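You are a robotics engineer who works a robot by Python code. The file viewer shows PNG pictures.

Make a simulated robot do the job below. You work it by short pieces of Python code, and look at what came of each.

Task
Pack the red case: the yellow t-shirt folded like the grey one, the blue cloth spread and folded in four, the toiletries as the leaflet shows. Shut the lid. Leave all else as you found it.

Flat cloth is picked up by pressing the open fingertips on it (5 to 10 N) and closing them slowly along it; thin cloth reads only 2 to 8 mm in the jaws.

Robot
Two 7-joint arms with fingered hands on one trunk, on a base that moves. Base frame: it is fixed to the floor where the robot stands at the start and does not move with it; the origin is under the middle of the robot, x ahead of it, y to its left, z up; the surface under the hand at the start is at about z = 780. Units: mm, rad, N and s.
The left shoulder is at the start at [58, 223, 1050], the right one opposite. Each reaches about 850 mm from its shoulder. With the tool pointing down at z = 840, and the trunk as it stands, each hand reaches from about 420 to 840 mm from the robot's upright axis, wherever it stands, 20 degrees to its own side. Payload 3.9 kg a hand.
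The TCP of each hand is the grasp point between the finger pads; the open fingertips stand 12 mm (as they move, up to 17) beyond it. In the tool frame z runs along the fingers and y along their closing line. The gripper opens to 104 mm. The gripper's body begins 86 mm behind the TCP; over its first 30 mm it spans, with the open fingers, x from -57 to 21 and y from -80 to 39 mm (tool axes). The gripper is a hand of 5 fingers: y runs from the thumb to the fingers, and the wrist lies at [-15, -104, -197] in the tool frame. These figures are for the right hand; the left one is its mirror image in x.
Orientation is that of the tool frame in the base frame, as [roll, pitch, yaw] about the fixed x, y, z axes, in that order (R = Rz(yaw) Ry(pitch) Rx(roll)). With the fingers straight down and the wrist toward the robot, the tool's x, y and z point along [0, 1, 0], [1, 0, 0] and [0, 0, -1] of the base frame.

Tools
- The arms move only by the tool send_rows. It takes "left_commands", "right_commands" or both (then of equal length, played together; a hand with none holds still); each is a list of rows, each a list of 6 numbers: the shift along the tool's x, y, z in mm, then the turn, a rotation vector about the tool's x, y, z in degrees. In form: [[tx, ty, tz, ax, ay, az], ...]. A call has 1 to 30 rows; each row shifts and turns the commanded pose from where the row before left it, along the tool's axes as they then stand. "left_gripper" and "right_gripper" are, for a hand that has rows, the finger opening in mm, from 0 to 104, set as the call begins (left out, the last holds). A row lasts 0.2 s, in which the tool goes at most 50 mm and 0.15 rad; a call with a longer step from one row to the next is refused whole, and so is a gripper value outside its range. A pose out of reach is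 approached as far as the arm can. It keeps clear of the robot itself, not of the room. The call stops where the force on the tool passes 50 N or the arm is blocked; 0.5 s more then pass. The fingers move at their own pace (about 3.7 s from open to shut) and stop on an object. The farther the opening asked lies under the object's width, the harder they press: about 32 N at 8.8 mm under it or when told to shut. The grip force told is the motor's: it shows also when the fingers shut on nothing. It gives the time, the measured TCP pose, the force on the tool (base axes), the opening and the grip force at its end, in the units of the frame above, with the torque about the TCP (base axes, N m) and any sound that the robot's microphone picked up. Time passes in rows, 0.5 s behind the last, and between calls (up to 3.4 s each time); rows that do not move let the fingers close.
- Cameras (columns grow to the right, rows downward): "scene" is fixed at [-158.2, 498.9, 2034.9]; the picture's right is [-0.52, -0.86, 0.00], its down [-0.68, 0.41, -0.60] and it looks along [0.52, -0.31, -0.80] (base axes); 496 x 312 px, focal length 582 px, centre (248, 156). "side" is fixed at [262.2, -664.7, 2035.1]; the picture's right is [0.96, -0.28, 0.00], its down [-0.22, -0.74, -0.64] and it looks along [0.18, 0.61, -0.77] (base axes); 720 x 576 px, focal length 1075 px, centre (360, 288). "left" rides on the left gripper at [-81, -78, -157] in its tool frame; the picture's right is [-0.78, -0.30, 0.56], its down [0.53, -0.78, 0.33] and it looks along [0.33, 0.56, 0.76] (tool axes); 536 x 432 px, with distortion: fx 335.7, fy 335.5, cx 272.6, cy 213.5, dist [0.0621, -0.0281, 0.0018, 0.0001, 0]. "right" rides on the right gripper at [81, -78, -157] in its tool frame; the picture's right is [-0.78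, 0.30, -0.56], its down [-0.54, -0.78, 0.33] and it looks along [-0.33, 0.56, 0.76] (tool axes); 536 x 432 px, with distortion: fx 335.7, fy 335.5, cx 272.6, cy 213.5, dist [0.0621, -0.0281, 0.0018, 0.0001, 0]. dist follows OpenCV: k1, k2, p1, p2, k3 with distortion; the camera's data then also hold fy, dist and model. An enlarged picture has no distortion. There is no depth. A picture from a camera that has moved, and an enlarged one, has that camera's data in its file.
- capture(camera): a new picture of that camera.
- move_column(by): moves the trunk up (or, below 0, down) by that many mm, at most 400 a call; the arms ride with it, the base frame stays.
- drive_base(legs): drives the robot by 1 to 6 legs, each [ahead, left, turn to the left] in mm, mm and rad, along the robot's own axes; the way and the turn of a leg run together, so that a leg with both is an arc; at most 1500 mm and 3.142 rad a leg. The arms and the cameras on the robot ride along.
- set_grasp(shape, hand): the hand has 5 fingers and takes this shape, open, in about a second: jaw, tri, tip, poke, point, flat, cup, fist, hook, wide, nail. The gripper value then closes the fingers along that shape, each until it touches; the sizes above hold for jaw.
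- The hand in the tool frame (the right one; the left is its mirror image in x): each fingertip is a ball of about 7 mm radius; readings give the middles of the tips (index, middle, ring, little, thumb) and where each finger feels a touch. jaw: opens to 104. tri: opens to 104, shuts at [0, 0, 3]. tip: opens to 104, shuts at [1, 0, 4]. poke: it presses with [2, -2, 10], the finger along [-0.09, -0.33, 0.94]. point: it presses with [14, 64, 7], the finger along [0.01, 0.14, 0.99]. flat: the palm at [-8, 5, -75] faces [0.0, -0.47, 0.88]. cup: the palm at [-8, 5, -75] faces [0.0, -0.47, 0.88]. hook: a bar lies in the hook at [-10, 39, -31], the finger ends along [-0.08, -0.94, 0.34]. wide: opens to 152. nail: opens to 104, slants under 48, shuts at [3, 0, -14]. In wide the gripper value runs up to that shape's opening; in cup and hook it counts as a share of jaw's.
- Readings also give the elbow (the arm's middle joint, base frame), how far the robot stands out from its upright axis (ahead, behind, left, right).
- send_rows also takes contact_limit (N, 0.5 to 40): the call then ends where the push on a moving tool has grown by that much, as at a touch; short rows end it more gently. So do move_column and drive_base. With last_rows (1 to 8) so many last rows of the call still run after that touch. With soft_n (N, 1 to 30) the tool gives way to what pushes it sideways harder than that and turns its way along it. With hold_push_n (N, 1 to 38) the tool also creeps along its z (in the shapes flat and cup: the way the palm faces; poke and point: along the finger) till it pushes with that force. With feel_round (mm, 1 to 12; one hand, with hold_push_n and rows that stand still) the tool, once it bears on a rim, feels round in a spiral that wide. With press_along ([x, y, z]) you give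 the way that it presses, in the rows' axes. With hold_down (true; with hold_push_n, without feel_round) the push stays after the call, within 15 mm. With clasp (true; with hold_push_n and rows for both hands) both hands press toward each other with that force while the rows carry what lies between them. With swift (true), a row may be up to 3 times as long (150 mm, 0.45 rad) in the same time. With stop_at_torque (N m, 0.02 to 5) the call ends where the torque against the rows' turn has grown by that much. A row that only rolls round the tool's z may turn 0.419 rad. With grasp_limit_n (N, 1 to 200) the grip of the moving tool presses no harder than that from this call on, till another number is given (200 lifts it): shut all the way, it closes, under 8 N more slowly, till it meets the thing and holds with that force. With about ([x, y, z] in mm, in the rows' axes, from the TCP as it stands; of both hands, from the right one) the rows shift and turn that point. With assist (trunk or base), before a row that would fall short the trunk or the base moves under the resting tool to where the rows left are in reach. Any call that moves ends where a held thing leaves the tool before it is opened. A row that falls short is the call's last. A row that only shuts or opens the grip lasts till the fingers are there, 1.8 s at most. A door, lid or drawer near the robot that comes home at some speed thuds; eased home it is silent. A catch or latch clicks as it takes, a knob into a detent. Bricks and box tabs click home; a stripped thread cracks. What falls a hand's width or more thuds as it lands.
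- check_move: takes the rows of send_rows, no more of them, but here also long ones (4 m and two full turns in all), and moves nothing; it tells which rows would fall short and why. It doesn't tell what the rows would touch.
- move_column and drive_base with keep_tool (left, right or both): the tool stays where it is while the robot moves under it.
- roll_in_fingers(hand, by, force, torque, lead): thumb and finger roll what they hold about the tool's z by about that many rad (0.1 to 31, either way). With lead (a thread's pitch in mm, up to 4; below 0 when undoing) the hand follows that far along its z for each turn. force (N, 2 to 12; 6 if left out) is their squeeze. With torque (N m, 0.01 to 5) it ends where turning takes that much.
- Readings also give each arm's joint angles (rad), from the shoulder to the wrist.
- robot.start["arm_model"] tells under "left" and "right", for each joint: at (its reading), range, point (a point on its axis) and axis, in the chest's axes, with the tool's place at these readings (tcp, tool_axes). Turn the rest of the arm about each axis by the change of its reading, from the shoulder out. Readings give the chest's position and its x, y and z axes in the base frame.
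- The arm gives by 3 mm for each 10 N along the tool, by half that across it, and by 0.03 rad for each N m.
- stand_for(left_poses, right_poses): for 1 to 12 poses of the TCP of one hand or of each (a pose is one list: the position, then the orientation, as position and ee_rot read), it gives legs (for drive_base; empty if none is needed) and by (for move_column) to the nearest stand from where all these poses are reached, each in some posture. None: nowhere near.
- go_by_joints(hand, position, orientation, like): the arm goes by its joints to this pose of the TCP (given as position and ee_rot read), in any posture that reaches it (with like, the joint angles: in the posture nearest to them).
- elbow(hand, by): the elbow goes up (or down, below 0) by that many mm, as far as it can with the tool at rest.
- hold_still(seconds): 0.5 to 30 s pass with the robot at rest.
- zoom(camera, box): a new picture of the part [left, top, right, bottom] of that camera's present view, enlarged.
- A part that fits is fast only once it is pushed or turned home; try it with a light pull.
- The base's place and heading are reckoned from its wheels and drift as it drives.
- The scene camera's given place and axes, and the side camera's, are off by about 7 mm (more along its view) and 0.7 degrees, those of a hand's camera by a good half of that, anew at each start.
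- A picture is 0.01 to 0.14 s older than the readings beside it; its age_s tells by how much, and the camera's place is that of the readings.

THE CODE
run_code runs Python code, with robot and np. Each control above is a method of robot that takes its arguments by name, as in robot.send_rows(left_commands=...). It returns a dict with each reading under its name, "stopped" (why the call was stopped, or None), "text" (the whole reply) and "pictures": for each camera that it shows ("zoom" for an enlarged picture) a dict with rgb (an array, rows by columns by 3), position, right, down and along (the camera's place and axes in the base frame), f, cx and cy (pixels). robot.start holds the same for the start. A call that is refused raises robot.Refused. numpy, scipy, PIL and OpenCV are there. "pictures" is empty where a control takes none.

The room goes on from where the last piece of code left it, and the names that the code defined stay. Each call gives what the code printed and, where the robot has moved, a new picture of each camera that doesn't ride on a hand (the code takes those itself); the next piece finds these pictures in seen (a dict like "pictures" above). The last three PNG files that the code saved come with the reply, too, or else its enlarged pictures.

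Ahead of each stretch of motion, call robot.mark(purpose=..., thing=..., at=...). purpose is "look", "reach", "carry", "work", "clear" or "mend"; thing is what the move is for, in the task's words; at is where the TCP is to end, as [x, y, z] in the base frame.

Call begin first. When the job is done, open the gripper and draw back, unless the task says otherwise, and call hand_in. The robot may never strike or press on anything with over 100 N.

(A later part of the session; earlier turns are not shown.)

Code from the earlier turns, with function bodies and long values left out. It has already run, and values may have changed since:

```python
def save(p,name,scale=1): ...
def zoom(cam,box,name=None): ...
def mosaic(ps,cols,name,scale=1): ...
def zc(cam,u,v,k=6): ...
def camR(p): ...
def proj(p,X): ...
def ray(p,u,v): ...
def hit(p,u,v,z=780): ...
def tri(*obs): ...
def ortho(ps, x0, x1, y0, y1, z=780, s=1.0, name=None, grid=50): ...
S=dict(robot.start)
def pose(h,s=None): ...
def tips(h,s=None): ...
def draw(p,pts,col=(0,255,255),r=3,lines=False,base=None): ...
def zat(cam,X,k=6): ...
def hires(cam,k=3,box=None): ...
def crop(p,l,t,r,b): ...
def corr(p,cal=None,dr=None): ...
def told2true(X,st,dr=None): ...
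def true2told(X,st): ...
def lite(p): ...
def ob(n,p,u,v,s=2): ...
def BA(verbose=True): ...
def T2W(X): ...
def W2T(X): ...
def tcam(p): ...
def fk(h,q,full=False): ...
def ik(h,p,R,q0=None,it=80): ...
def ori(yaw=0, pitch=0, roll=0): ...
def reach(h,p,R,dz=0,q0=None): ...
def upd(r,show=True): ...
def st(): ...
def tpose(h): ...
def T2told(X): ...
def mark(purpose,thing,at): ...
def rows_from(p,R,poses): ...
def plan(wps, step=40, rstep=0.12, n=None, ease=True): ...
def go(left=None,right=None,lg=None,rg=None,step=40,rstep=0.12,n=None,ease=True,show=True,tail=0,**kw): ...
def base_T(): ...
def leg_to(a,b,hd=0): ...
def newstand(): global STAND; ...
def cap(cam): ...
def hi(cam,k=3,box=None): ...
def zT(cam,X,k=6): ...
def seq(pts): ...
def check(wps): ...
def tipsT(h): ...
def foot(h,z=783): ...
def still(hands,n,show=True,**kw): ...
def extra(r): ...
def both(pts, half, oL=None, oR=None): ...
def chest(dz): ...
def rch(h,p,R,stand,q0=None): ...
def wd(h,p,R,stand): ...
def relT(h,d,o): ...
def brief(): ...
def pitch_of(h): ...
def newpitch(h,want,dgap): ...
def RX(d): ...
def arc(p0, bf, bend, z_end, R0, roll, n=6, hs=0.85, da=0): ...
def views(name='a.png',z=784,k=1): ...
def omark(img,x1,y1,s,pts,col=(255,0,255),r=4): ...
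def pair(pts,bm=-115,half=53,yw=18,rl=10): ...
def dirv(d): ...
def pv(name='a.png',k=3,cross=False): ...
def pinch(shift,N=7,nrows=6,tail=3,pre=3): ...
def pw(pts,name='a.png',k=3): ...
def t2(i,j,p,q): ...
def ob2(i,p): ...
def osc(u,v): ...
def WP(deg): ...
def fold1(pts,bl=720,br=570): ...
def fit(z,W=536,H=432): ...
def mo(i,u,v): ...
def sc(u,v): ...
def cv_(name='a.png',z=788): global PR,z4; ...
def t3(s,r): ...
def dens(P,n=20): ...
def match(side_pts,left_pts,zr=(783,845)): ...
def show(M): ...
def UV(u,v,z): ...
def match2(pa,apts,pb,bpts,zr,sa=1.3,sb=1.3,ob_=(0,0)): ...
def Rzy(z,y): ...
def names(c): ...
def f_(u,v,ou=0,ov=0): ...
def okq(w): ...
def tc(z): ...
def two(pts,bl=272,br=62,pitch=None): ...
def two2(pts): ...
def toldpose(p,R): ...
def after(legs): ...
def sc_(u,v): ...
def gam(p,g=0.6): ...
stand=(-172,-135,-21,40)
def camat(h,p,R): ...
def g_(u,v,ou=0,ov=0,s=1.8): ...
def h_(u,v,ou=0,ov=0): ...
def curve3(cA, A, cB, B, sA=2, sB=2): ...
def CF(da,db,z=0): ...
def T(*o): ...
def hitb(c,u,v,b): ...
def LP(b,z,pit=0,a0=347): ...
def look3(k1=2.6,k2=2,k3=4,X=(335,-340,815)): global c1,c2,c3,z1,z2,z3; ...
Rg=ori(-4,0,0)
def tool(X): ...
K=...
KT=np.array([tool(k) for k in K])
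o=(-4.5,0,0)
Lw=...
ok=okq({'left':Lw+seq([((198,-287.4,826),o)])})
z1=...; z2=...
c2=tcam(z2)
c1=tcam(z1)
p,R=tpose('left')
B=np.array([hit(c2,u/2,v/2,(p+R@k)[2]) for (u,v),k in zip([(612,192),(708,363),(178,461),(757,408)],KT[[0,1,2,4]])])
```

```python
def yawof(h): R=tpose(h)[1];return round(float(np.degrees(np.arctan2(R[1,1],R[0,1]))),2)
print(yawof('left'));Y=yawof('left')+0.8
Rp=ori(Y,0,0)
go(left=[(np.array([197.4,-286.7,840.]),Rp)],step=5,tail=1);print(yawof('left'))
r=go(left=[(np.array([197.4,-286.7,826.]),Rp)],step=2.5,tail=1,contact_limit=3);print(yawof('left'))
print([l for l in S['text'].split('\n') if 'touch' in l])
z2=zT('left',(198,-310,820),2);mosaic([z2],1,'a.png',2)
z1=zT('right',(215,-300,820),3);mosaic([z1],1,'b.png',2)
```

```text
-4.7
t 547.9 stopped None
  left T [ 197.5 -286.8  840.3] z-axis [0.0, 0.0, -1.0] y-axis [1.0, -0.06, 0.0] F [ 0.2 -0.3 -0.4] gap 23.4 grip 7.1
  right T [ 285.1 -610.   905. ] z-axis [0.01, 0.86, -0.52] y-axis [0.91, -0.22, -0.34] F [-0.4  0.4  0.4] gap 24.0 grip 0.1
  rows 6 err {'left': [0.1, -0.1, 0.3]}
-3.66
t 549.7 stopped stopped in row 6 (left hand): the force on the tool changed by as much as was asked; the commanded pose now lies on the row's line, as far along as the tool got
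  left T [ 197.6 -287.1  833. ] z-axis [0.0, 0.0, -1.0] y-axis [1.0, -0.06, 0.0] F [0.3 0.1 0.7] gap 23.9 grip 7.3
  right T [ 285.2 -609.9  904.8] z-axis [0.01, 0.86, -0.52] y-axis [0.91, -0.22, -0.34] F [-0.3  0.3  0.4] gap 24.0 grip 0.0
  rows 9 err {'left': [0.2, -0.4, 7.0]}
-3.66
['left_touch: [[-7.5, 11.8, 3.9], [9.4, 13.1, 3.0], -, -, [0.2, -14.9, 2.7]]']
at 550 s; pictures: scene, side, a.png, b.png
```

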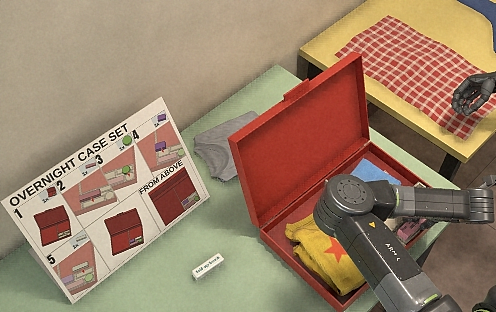

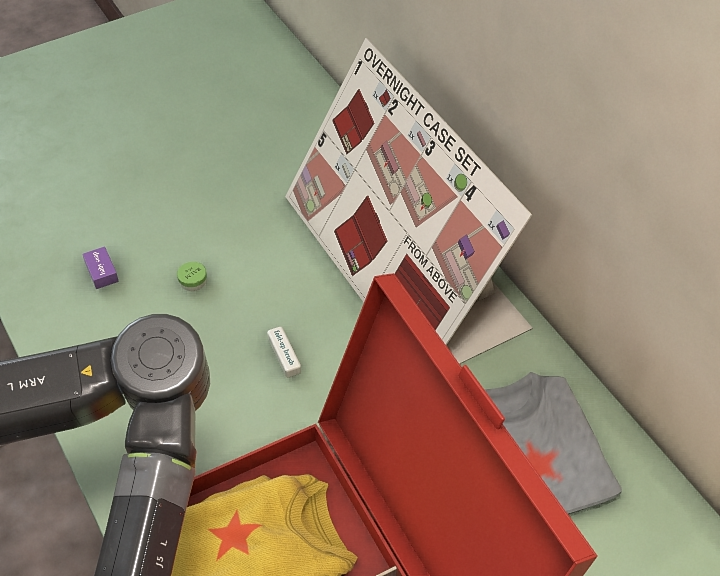

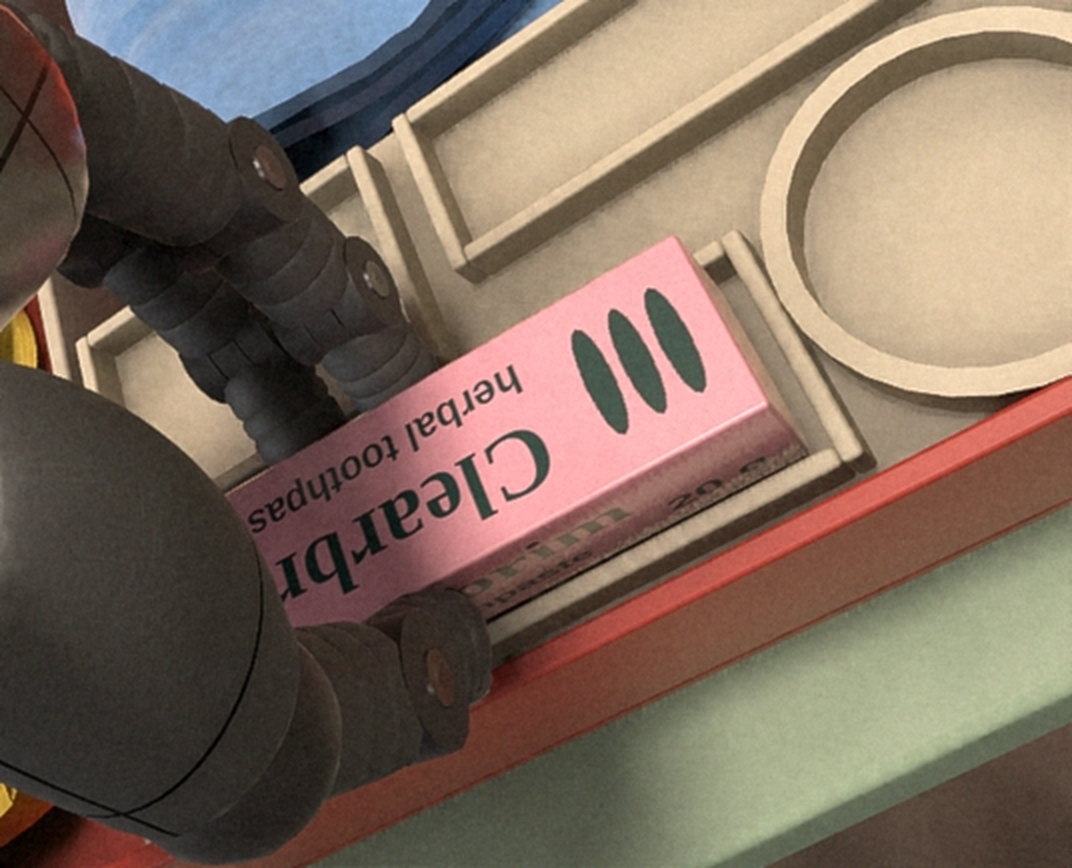

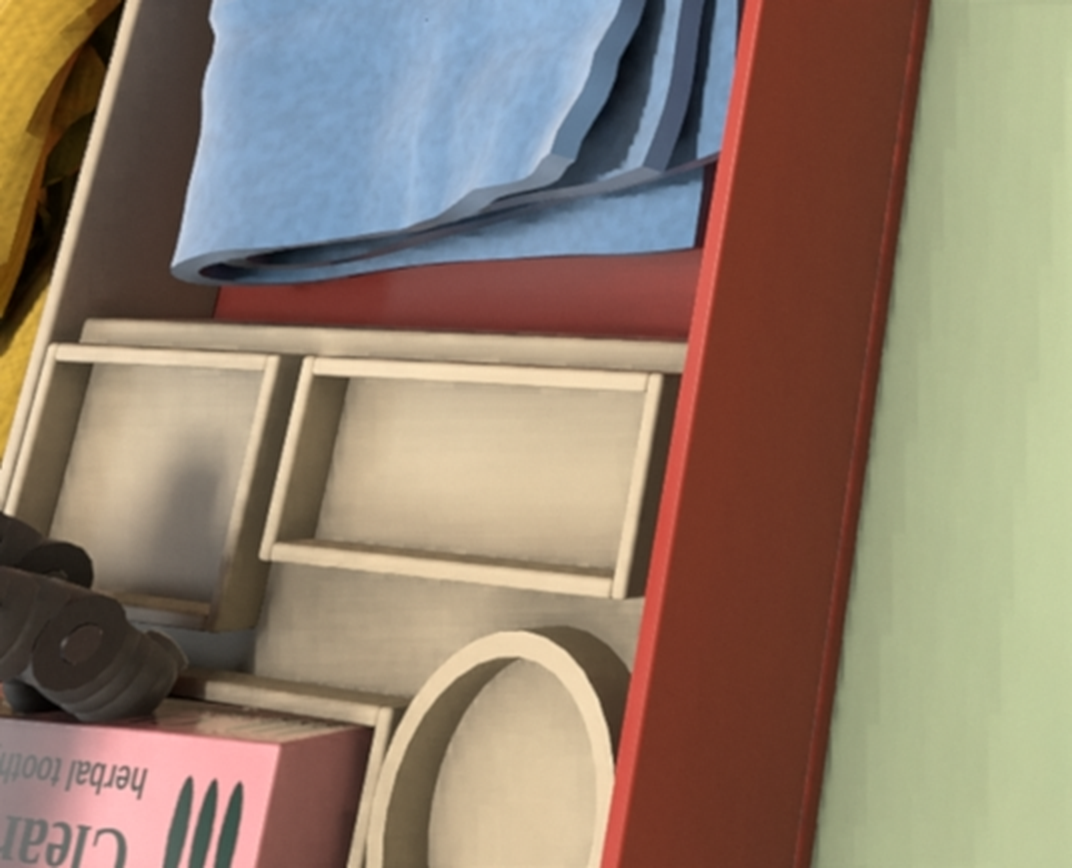

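```python
c2=tcam(z2);c1=tcam(z1);p,R=tpose('left')
print('top RR',T((c2,675,235),(c1,278,745)))
print('expected',np.array([p+R@k for k in KT]).round(1))
print('logo bar ends',T((c2,652,288),(c1,238,781)),T((c2,578,330),(c1,189,777)))
for X,r in curve3(c1,[(10,718),(100,727),(200,737)],c2,[(675,235),(225,490),(100,561)]): print(X.round(1),r)
print('pocket',[hit(c2,u/2,v/2,817).round(1) for u,v in[(722,247),(836,450),(490,625)]])
zs=zT('scene',(195,-265,815),6);save(zs,'a.png',2)
z4=zT('left',(198,-250,820),2.5);mosaic([gam(z4,0.7)],1,'b.png',2)
```

```text
top RR (array([ 206., -342.,  831.]), array([0.3, 0.3]))
expected [[ 206.1 -342.   834.5]
 [ 179.4 -340.2  834.5]
 [ 211.2 -268.   834.5]
 [ 183.9 -280.5  834.5]
 [ 179.9 -340.3  813. ]
 [ 183.3 -288.9  813. ]]
logo bar ends (array([ 201., -336.,  832.]), array([0.5, 0.5])) (array([ 202., -325.,  833.]), array([0.3, 0.3]))
[ 210.6 -279.6  835.4] [0.3 0.3]
[ 209.1 -301.   833.6] [0.2 0.2]
[ 207.5 -323.6  831.6] [0.2 0.2]
pocket [array([ 207.9, -345.4,  817. ]), array([ 174.9, -342.7,  817. ]), array([ 180. , -289.8,  817. ])]
at 550 s; pictures: a.png, b.png
```

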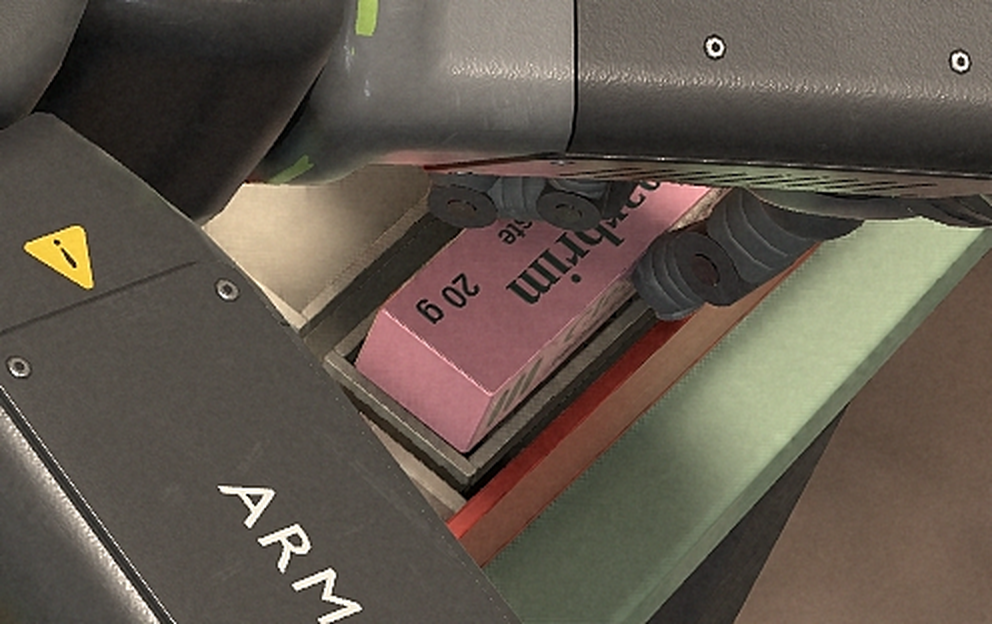

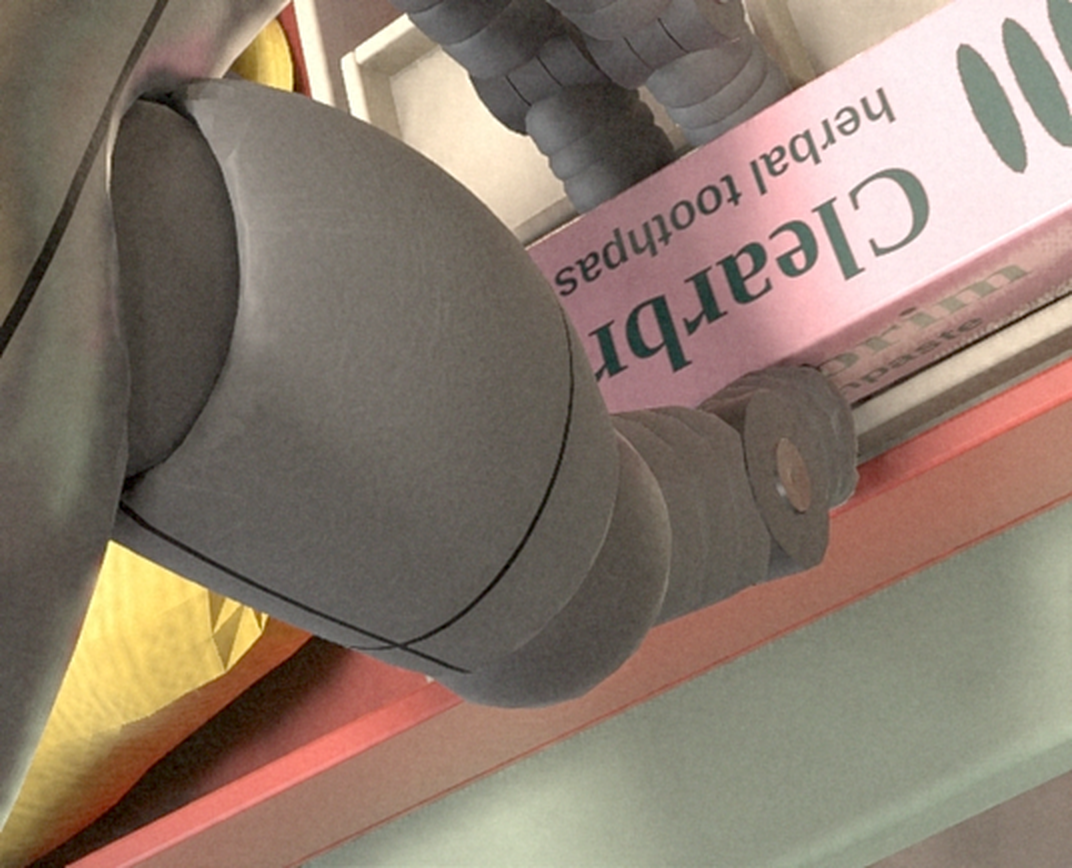

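```python
Rp=tpose('left')[1]
r=go(left=[(np.array([197.5,-289.5,833.3]),Rp),(np.array([197.5,-289.5,825.5]),Rp)],step=1.6,tail=1,contact_limit=3.5)
print([l for l in S['text'].split('\n') if 'touch' in l])
zs=zT('scene',(195,-265,815),6);save(zs,'c.png',2)
z2=zT('left',(198,-310,820),2);mosaic([z2],1,'a.png',2)
z1=zT('right',(215,-300,820),3);mosaic([z1],1,'b.png',2)
```

```text
t 551.8 stopped stopped in row 8 (left hand): the force on the tool changed by as much as was asked; the commanded pose now lies on the row's line, as far along as the tool got
  left T [ 197.3 -289.4  832.2] z-axis [0.0, 0.0, -1.0] y-axis [1.0, -0.06, 0.0] F [ 0.6 -0.2  0.3] gap 22.2 grip 6.9
  right T [ 285.2 -609.9  904.8] z-axis [0.01, 0.86, -0.52] y-axis [0.91, -0.22, -0.34] F [-0.1  0.4  0.4] gap 24.0 grip 0.2
  rows 10 err {'left': [-0.2, 0.1, 6.7]}
['left_touch: [[-7.8, 12.4, 5.3], [9.1, 13.1, 4.0], -, -, [1.3, -15.5, 4.1]]']
at 552 s; pictures: scene, side, c.png, a.png, b.png
```

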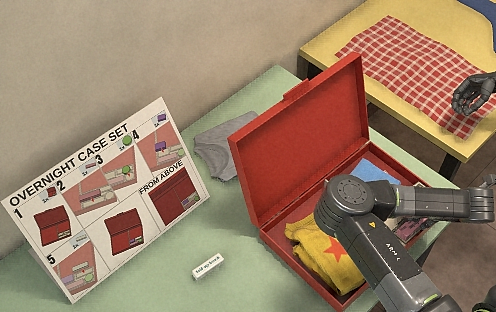

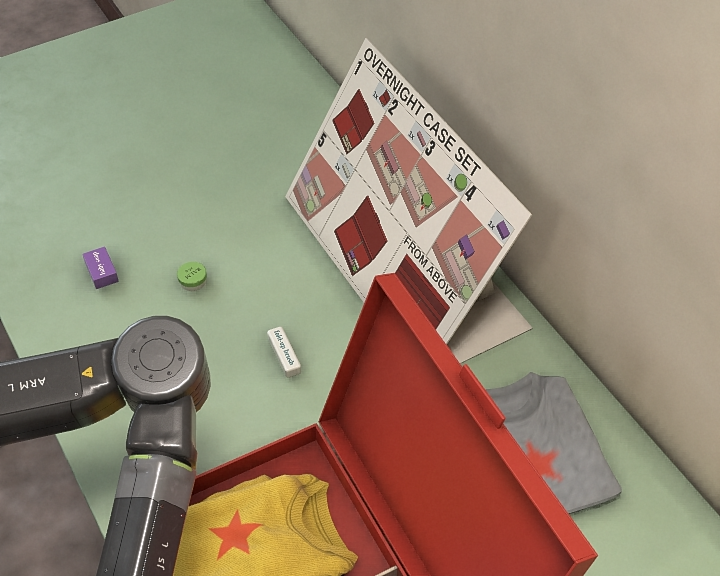

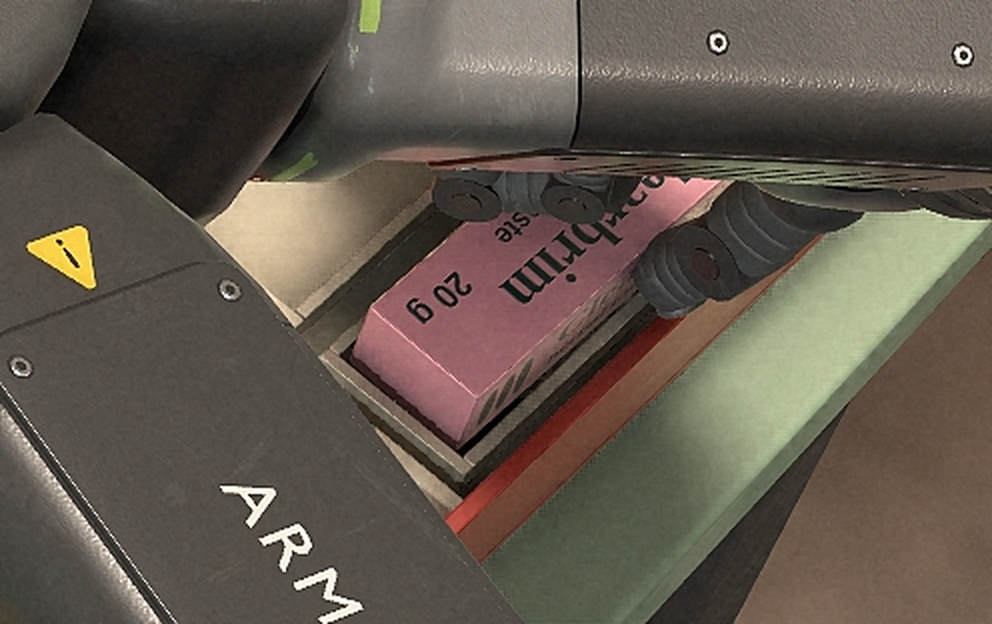

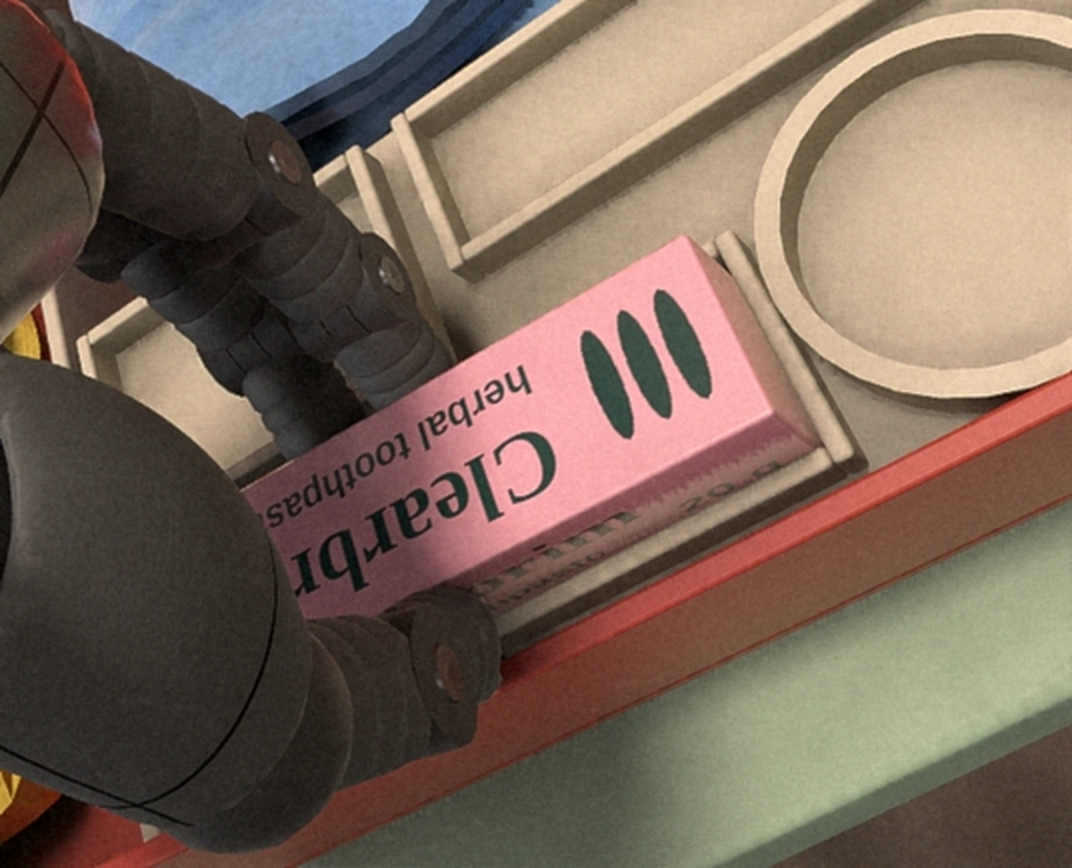

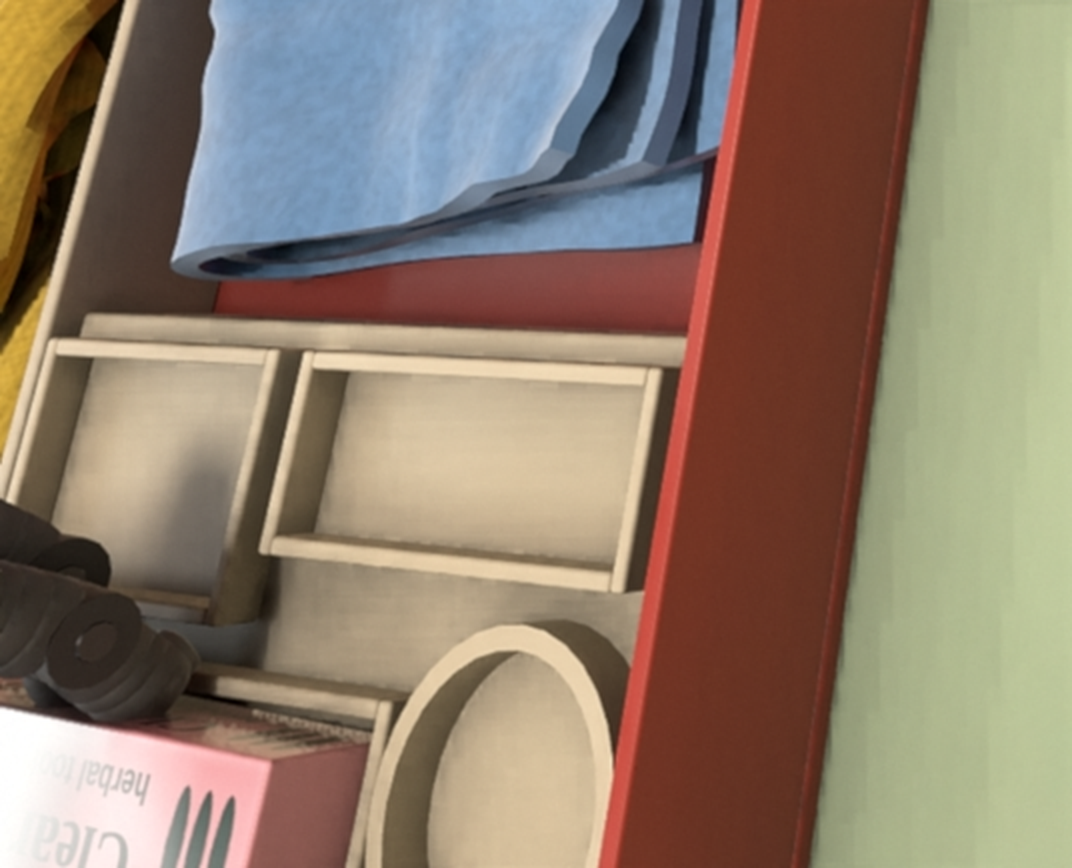

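```python
c2=tcam(z2);c1=tcam(z1)
print('top RR',T((c2,685,235),(c1,272,763)))
for X,r in curve3(c1,[(10,708),(100,727),(200,747)],c2,[(685,235),(245,487),(100,570)]): print(X.round(1),r)
# fixed-camera frame -> robot frame
A=np.array([[259.8,-316],[256.7,-399.5],[229,-398.3],[260.5,-303.5]]);B=np.array([[262.8,-314.7],[256,-396.4],[229,-394.2],[264.4,-301.4]])
th=np.radians(-2.55);Q=np.array([[np.cos(th),-np.sin(th)],[np.sin(th),np.cos(th)]])
F2R=lambda x:Q@(np.array(x,float)-[552.4,295.8])+[581.9,279.9]
print('check',F2R(A.mean(0)),B.mean(0),'balm',F2R((417,334)),'soap',F2R((302.9,422)),'brush',F2R((472.5,137.5)))
p,R=tpose('left')
mark('clear','pink toothpaste',p+[0,0,40])
still(['left'],3,False,left_gripper=36)
bm=F2R((417,334))
Lw=seq([(p+[0,0,30],(-4,0,0)),((270,-185,890),(-6,0,0)),((365,20,895),(-6,0,0)),((410,200,890),(-2,0,0)),((bm[0]-8,bm[1]-6,862),(0,0,0))])
print([wd('left',p,R,stand) for p,R in Lw]);ok=okq({'left':Lw});print(ok)
if ok:
    go(left=Lw[:1],step=12,show=False,ease=False)
    mark('reach','green balm jar',(bm[0],bm[1],798))
    go(left=Lw[1:],lg=60,step=42,tail=2)
    z2=zT('left',(bm[0],bm[1],800),3);c2=tcam(z2);mosaic([z2],1,'a.png',2)
    zs=zT('scene',(215,-310,815),5);save(zs,'b.png',2)
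    z3=zT('side',(417,334,795),6);save(z3,'c.png',1.3)
```

```text
top RR (array([ 204., -344.,  833.]), array([0.2, 0.2]))
[ 211.6 -275.3  833. ] [0. 0.]
[ 208.8 -300.2  832.9] [0.1 0.1]
[ 206.1 -325.4  832.4] [0. 0.]
check [ 252.4 -356.2] [ 253.  -351.7] balm [448.3 324.1] soap [338.3 417.1] brush [495.  125.3]
[356, 308, 315, 394, 478]
True
t 559.4 stopped None
  left T [439.5 318.4 864.2] z-axis [-0.01, 0.0, -1.0] y-axis [1.0, 0.0, -0.01] F [ 0.4 -0.4 -0.2] gap 59.2 grip 0.0
  right T [ 285.4 -608.4  905.6] z-axis [0.01, 0.85, -0.52] y-axis [0.91, -0.22, -0.34] F [-0.1  0.6  0.3] gap 24.0 grip 0.1
  rows 20 err {'left': [-0.9, 0.3, 2.2]}
at 559 s; pictures: scene, side, a.png, b.png, c.png
```

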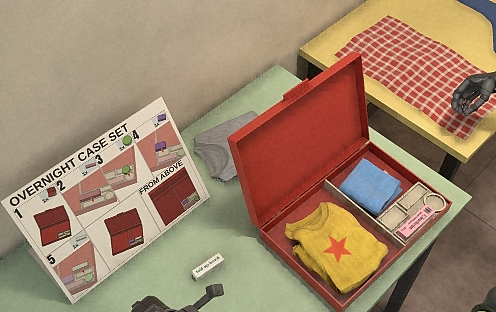

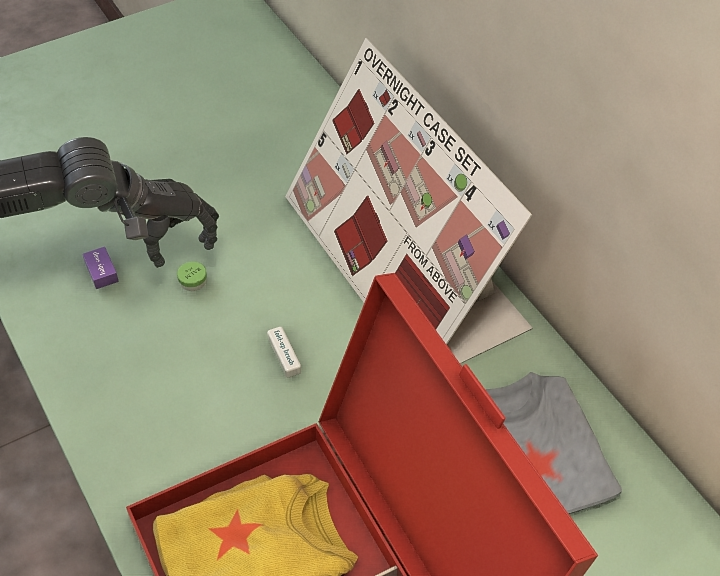

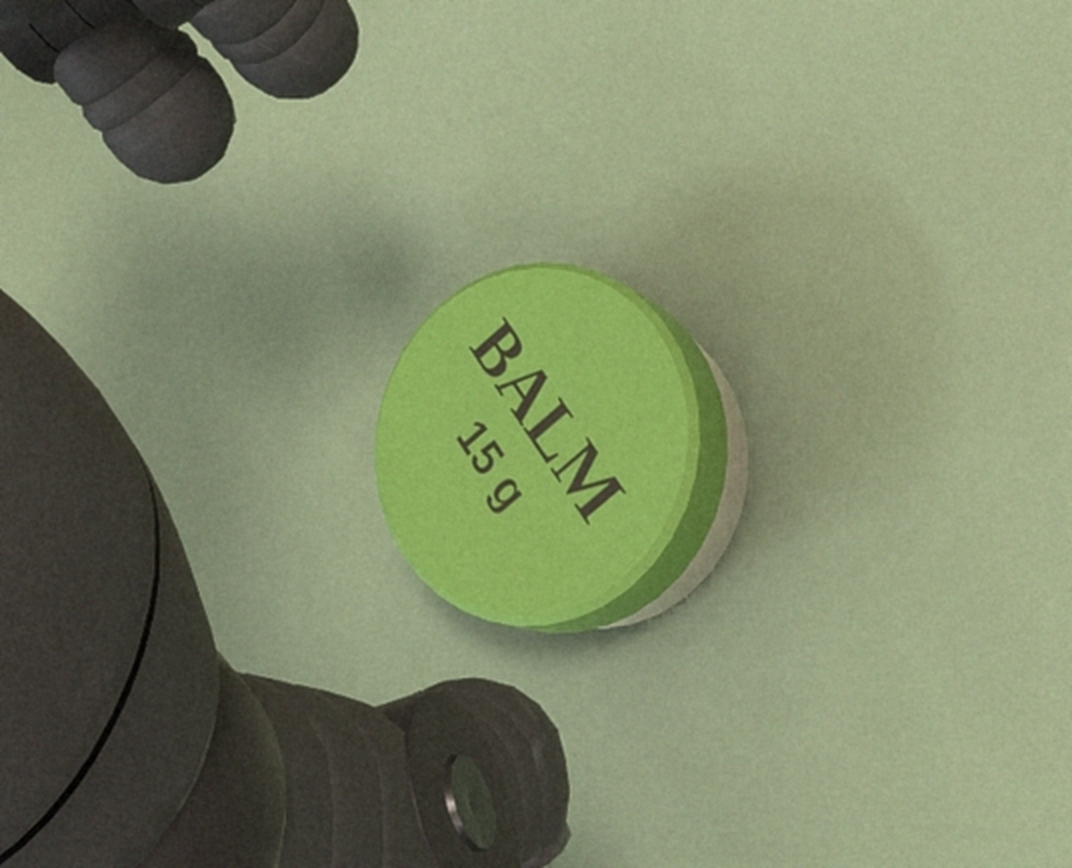

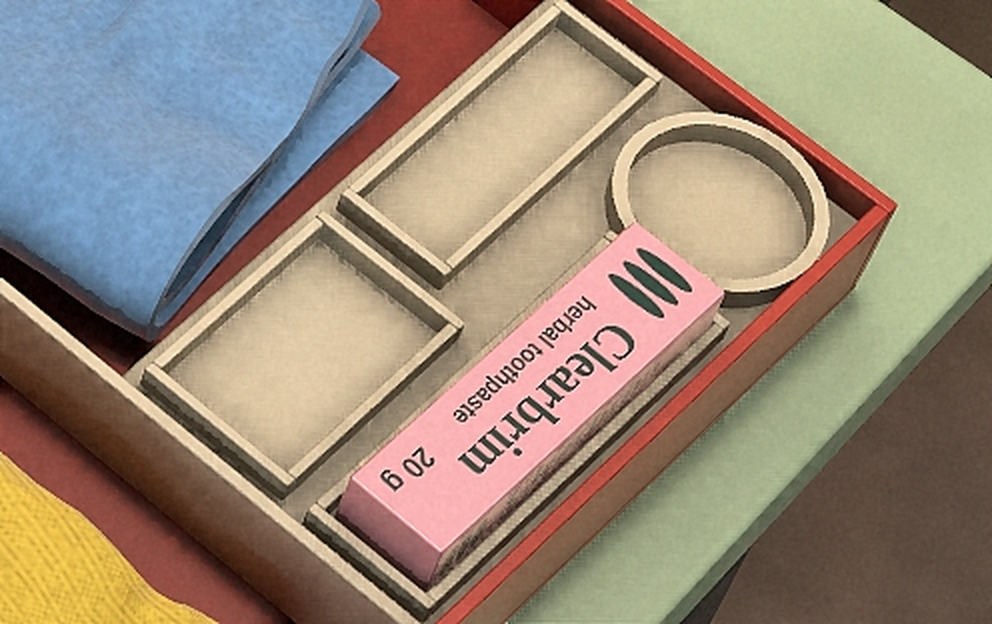

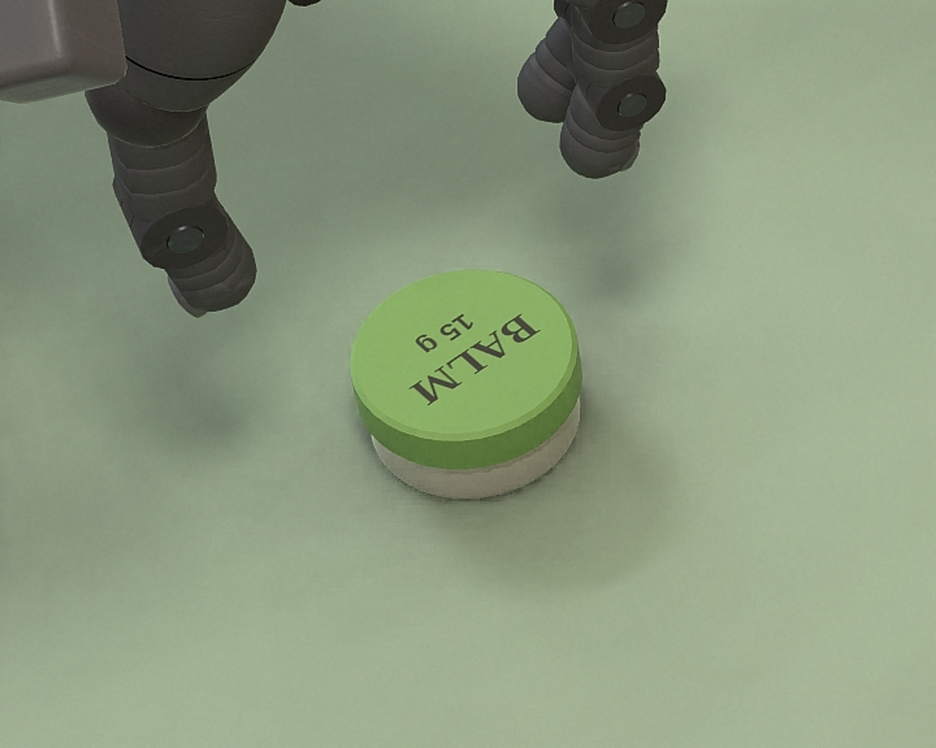

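```python
def circ(P):
    P=np.array(P)[:,:2];A=np.c_[2*P,np.ones(len(P))];s=np.linalg.lstsq(A,(P**2).sum(1),rcond=None)[0];r=np.sqrt(s[2]+s[0]**2+s[1]**2);return s[:2].round(1),round(2*r,1)
top=[(376,450),(400,365),(470,287),(545,263),(620,287),(680,355),(700,440),(680,525),(620,595),(545,627),(470,612),(400,540)]
bot=[(712,358),(738,410),(748,470),(735,530),(700,585),(660,615),(615,628)]
for z in(797,799,801): print(z,circ([hit(c2,u/2,v/2,z) for u,v in top]))
print('base',circ([hit(c2,u/2,v/2,781) for u,v in bot]))
c3=tcam(z3)
tops=[(351,362),(380,300),(470,269),(545,288),(578,340),(545,405),(460,440),(385,422)]
bots=[(375,450),(410,485),(465,500),(520,488),(565,457),(580,425)]
for z in(797,799,801): print(z,circ([hit(c3,u/1.3,v/1.3,z) for u,v in tops]))
print('base',circ([hit(c3,u/1.3,v/1.3,781) for u,v in bots]))
ortho(c2,410,490,280,365,z=799,s=8,name='a.png',grid=10)
```

```text
797 (array([449.6, 326.2]), np.float64(43.9))
799 (array([448.8, 325.5]), np.float64(43.6))
801 (array([448.1, 324.7]), np.float64(43.2))
base (array([448.7, 325.4]), np.float64(40.8))
797 (array([418.1, 337.8]), np.float64(44.1))
799 (array([417.5, 336.1]), np.float64(44.0))
801 (array([417. , 334.4]), np.float64(44.0))
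base (array([417.3, 334.6]), np.float64(41.2))
at 559 s; pictures: a.png
```

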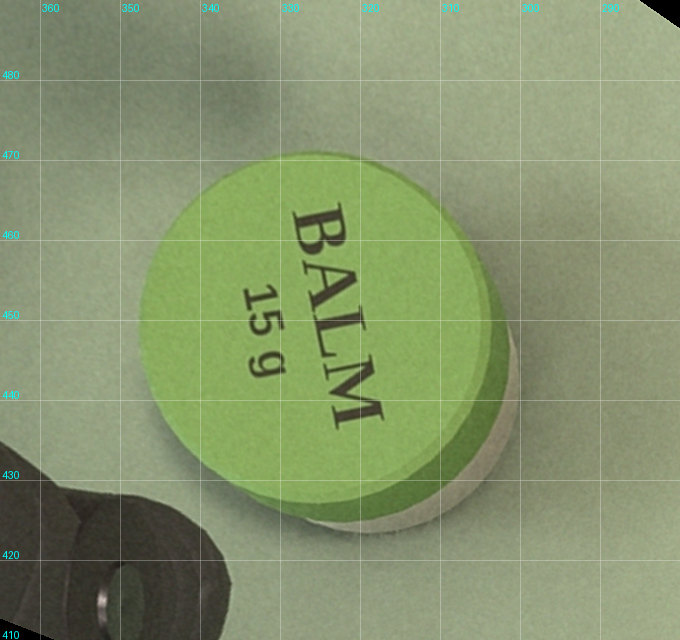

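```python
Rg=ori(-2,0,0)
mark('reach','green balm jar',(449.5,325.3,799))
go(left=[(np.array([448.5,325,825.]),Rg),(np.array([449.5,325.3,799.]),Rg)],lg=55,step=14,tail=1,show=False)
still(['left'],6,left_gripper=0,grasp_limit_n=7)
print(S['left_fingertips']);print([l for l in S['text'].split('\n') if 'touch' in l])
z2=zT('left',(449,325,800),3);c2=tcam(z2);mosaic([z2],1,'a.png',2)
ortho(c2,410,490,280,365,z=799.5,s=8,name='b.png',grid=10)
```

```text
t 563.8 stopped None
  left T [449.9 325.  798.9] z-axis [0.0, -0.0, -1.0] y-axis [1.0, -0.03, 0.0] F [ 0.4 -0.2  0. ] gap 36.0 grip 6.0
  right T [ 285.5 -608.3  905.6] z-axis [0.01, 0.85, -0.52] y-axis [0.91, -0.22, -0.34] F [-0.1  0.6  0.3] gap 24.0 grip 0.0
[[-9.0, 24.5, 3.9], [9.0, 24.4, 4.0], [24.8, -4.5, -64.9], [36.9, -6.5, -69.7], [0.2, -27.6, 3.2]]
['left_touch: [[-6.4, 18.7, 3.3], [6.3, 18.4, 4.0], -, -, [0.4, -22.4, 3.4]]']
at 564 s; pictures: scene, side, a.png, b.png
```

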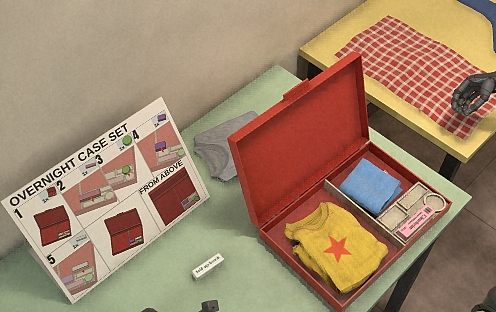

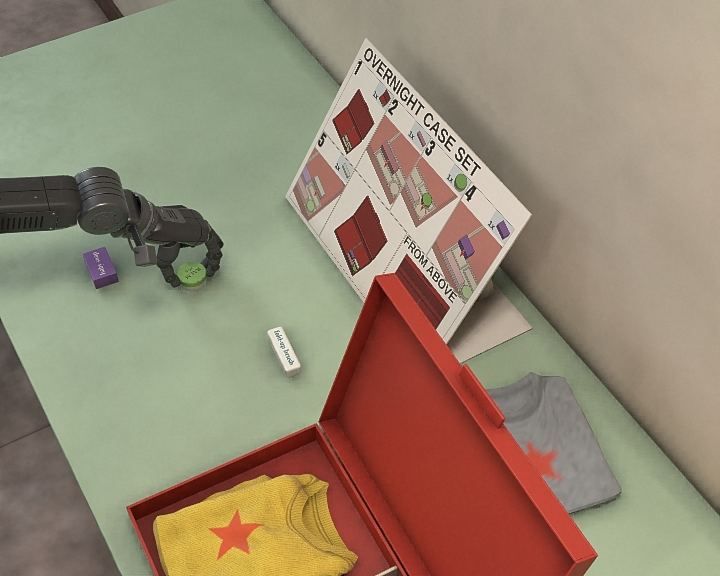

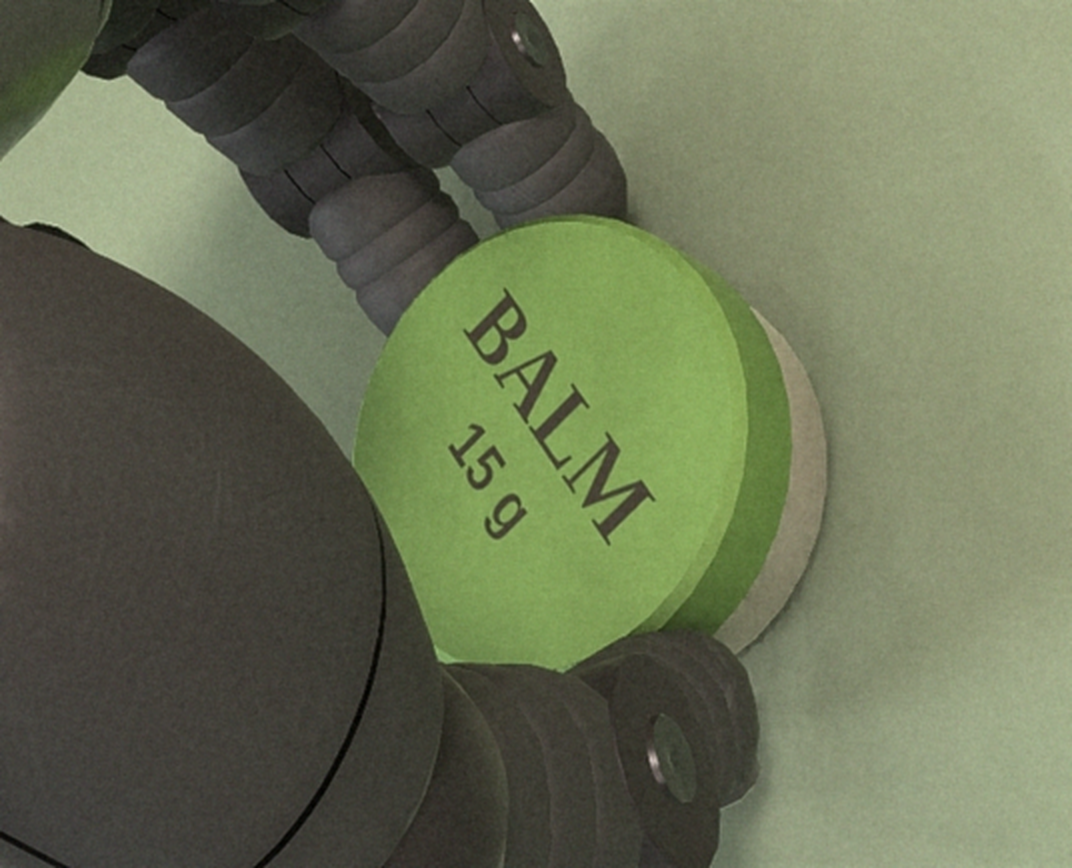

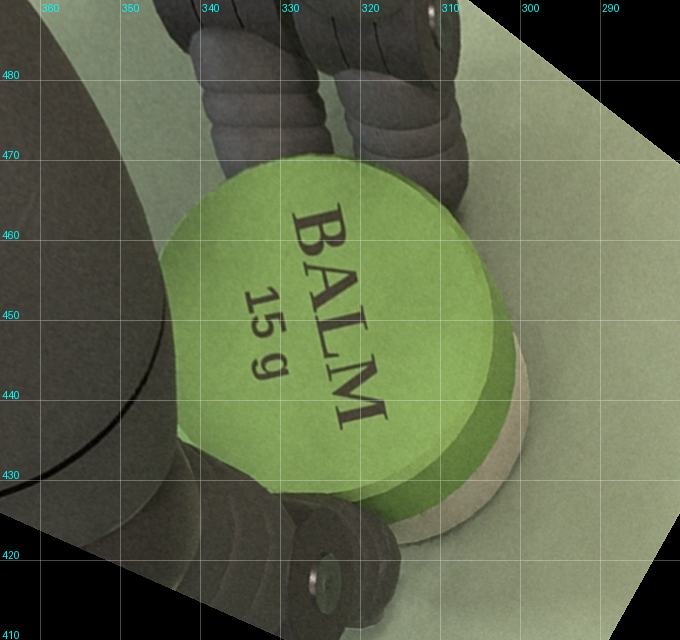

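```python
o=(-6,0,0)
Lw=seq([((449,324,835),(-2,0,0)),((415,200,885),(-3,0,0)),((360,20,895),(-8,0,0)),((275,-190,892),(-8,0,0)),((203,-362,876),o),((195.4,-374.3,845),o)])
print([wd('left',p,R,stand) for p,R in Lw]);ok=okq({'left':Lw+seq([((195.4,-374.3,826),o)])});print(ok)
if ok:
    mark('carry','green balm jar',(195.4,-374.3,830))
    go(left=Lw,step=38,tail=3)
    print(S['left_fingertips'])
    z2=zT('left',(197,-378,825),2.6);mosaic([z2],1,'a.png',2);c2=tcam(z2)
    ortho(c2,160,240,-415,-330,z=817,s=8,name='b.png',grid=10)
    z1=zT('right',(215,-350,820),3);mosaic([z1],1,'c.png',2);c1=tcam(z1)
```

```text
[494, 400, 311, 313, 421, 432]
True
t 570.1 stopped None
  left T [ 196.3 -374.4  842. ] z-axis [0.01, 0.0, -1.0] y-axis [0.99, -0.1, 0.01] F [ 0.6 -0.4 -0.4] gap 36.6 grip 6.7
  right T [ 285.1 -610.   904.9] z-axis [0.01, 0.86, -0.52] y-axis [0.91, -0.22, -0.34] F [0.1 0.3 0.6] gap 24.0 grip 0.1
  rows 27 err {'left': [0.9, -0.1, -3.0]}
[[-8.6, 23.3, 4.1], [8.4, 24.0, 4.2], [25.1, -3.7, -65.1], [36.9, -6.5, -69.7], [0.2, -27.6, 3.2]]
at 570 s; pictures: scene, side, a.png, b.png, c.png
```

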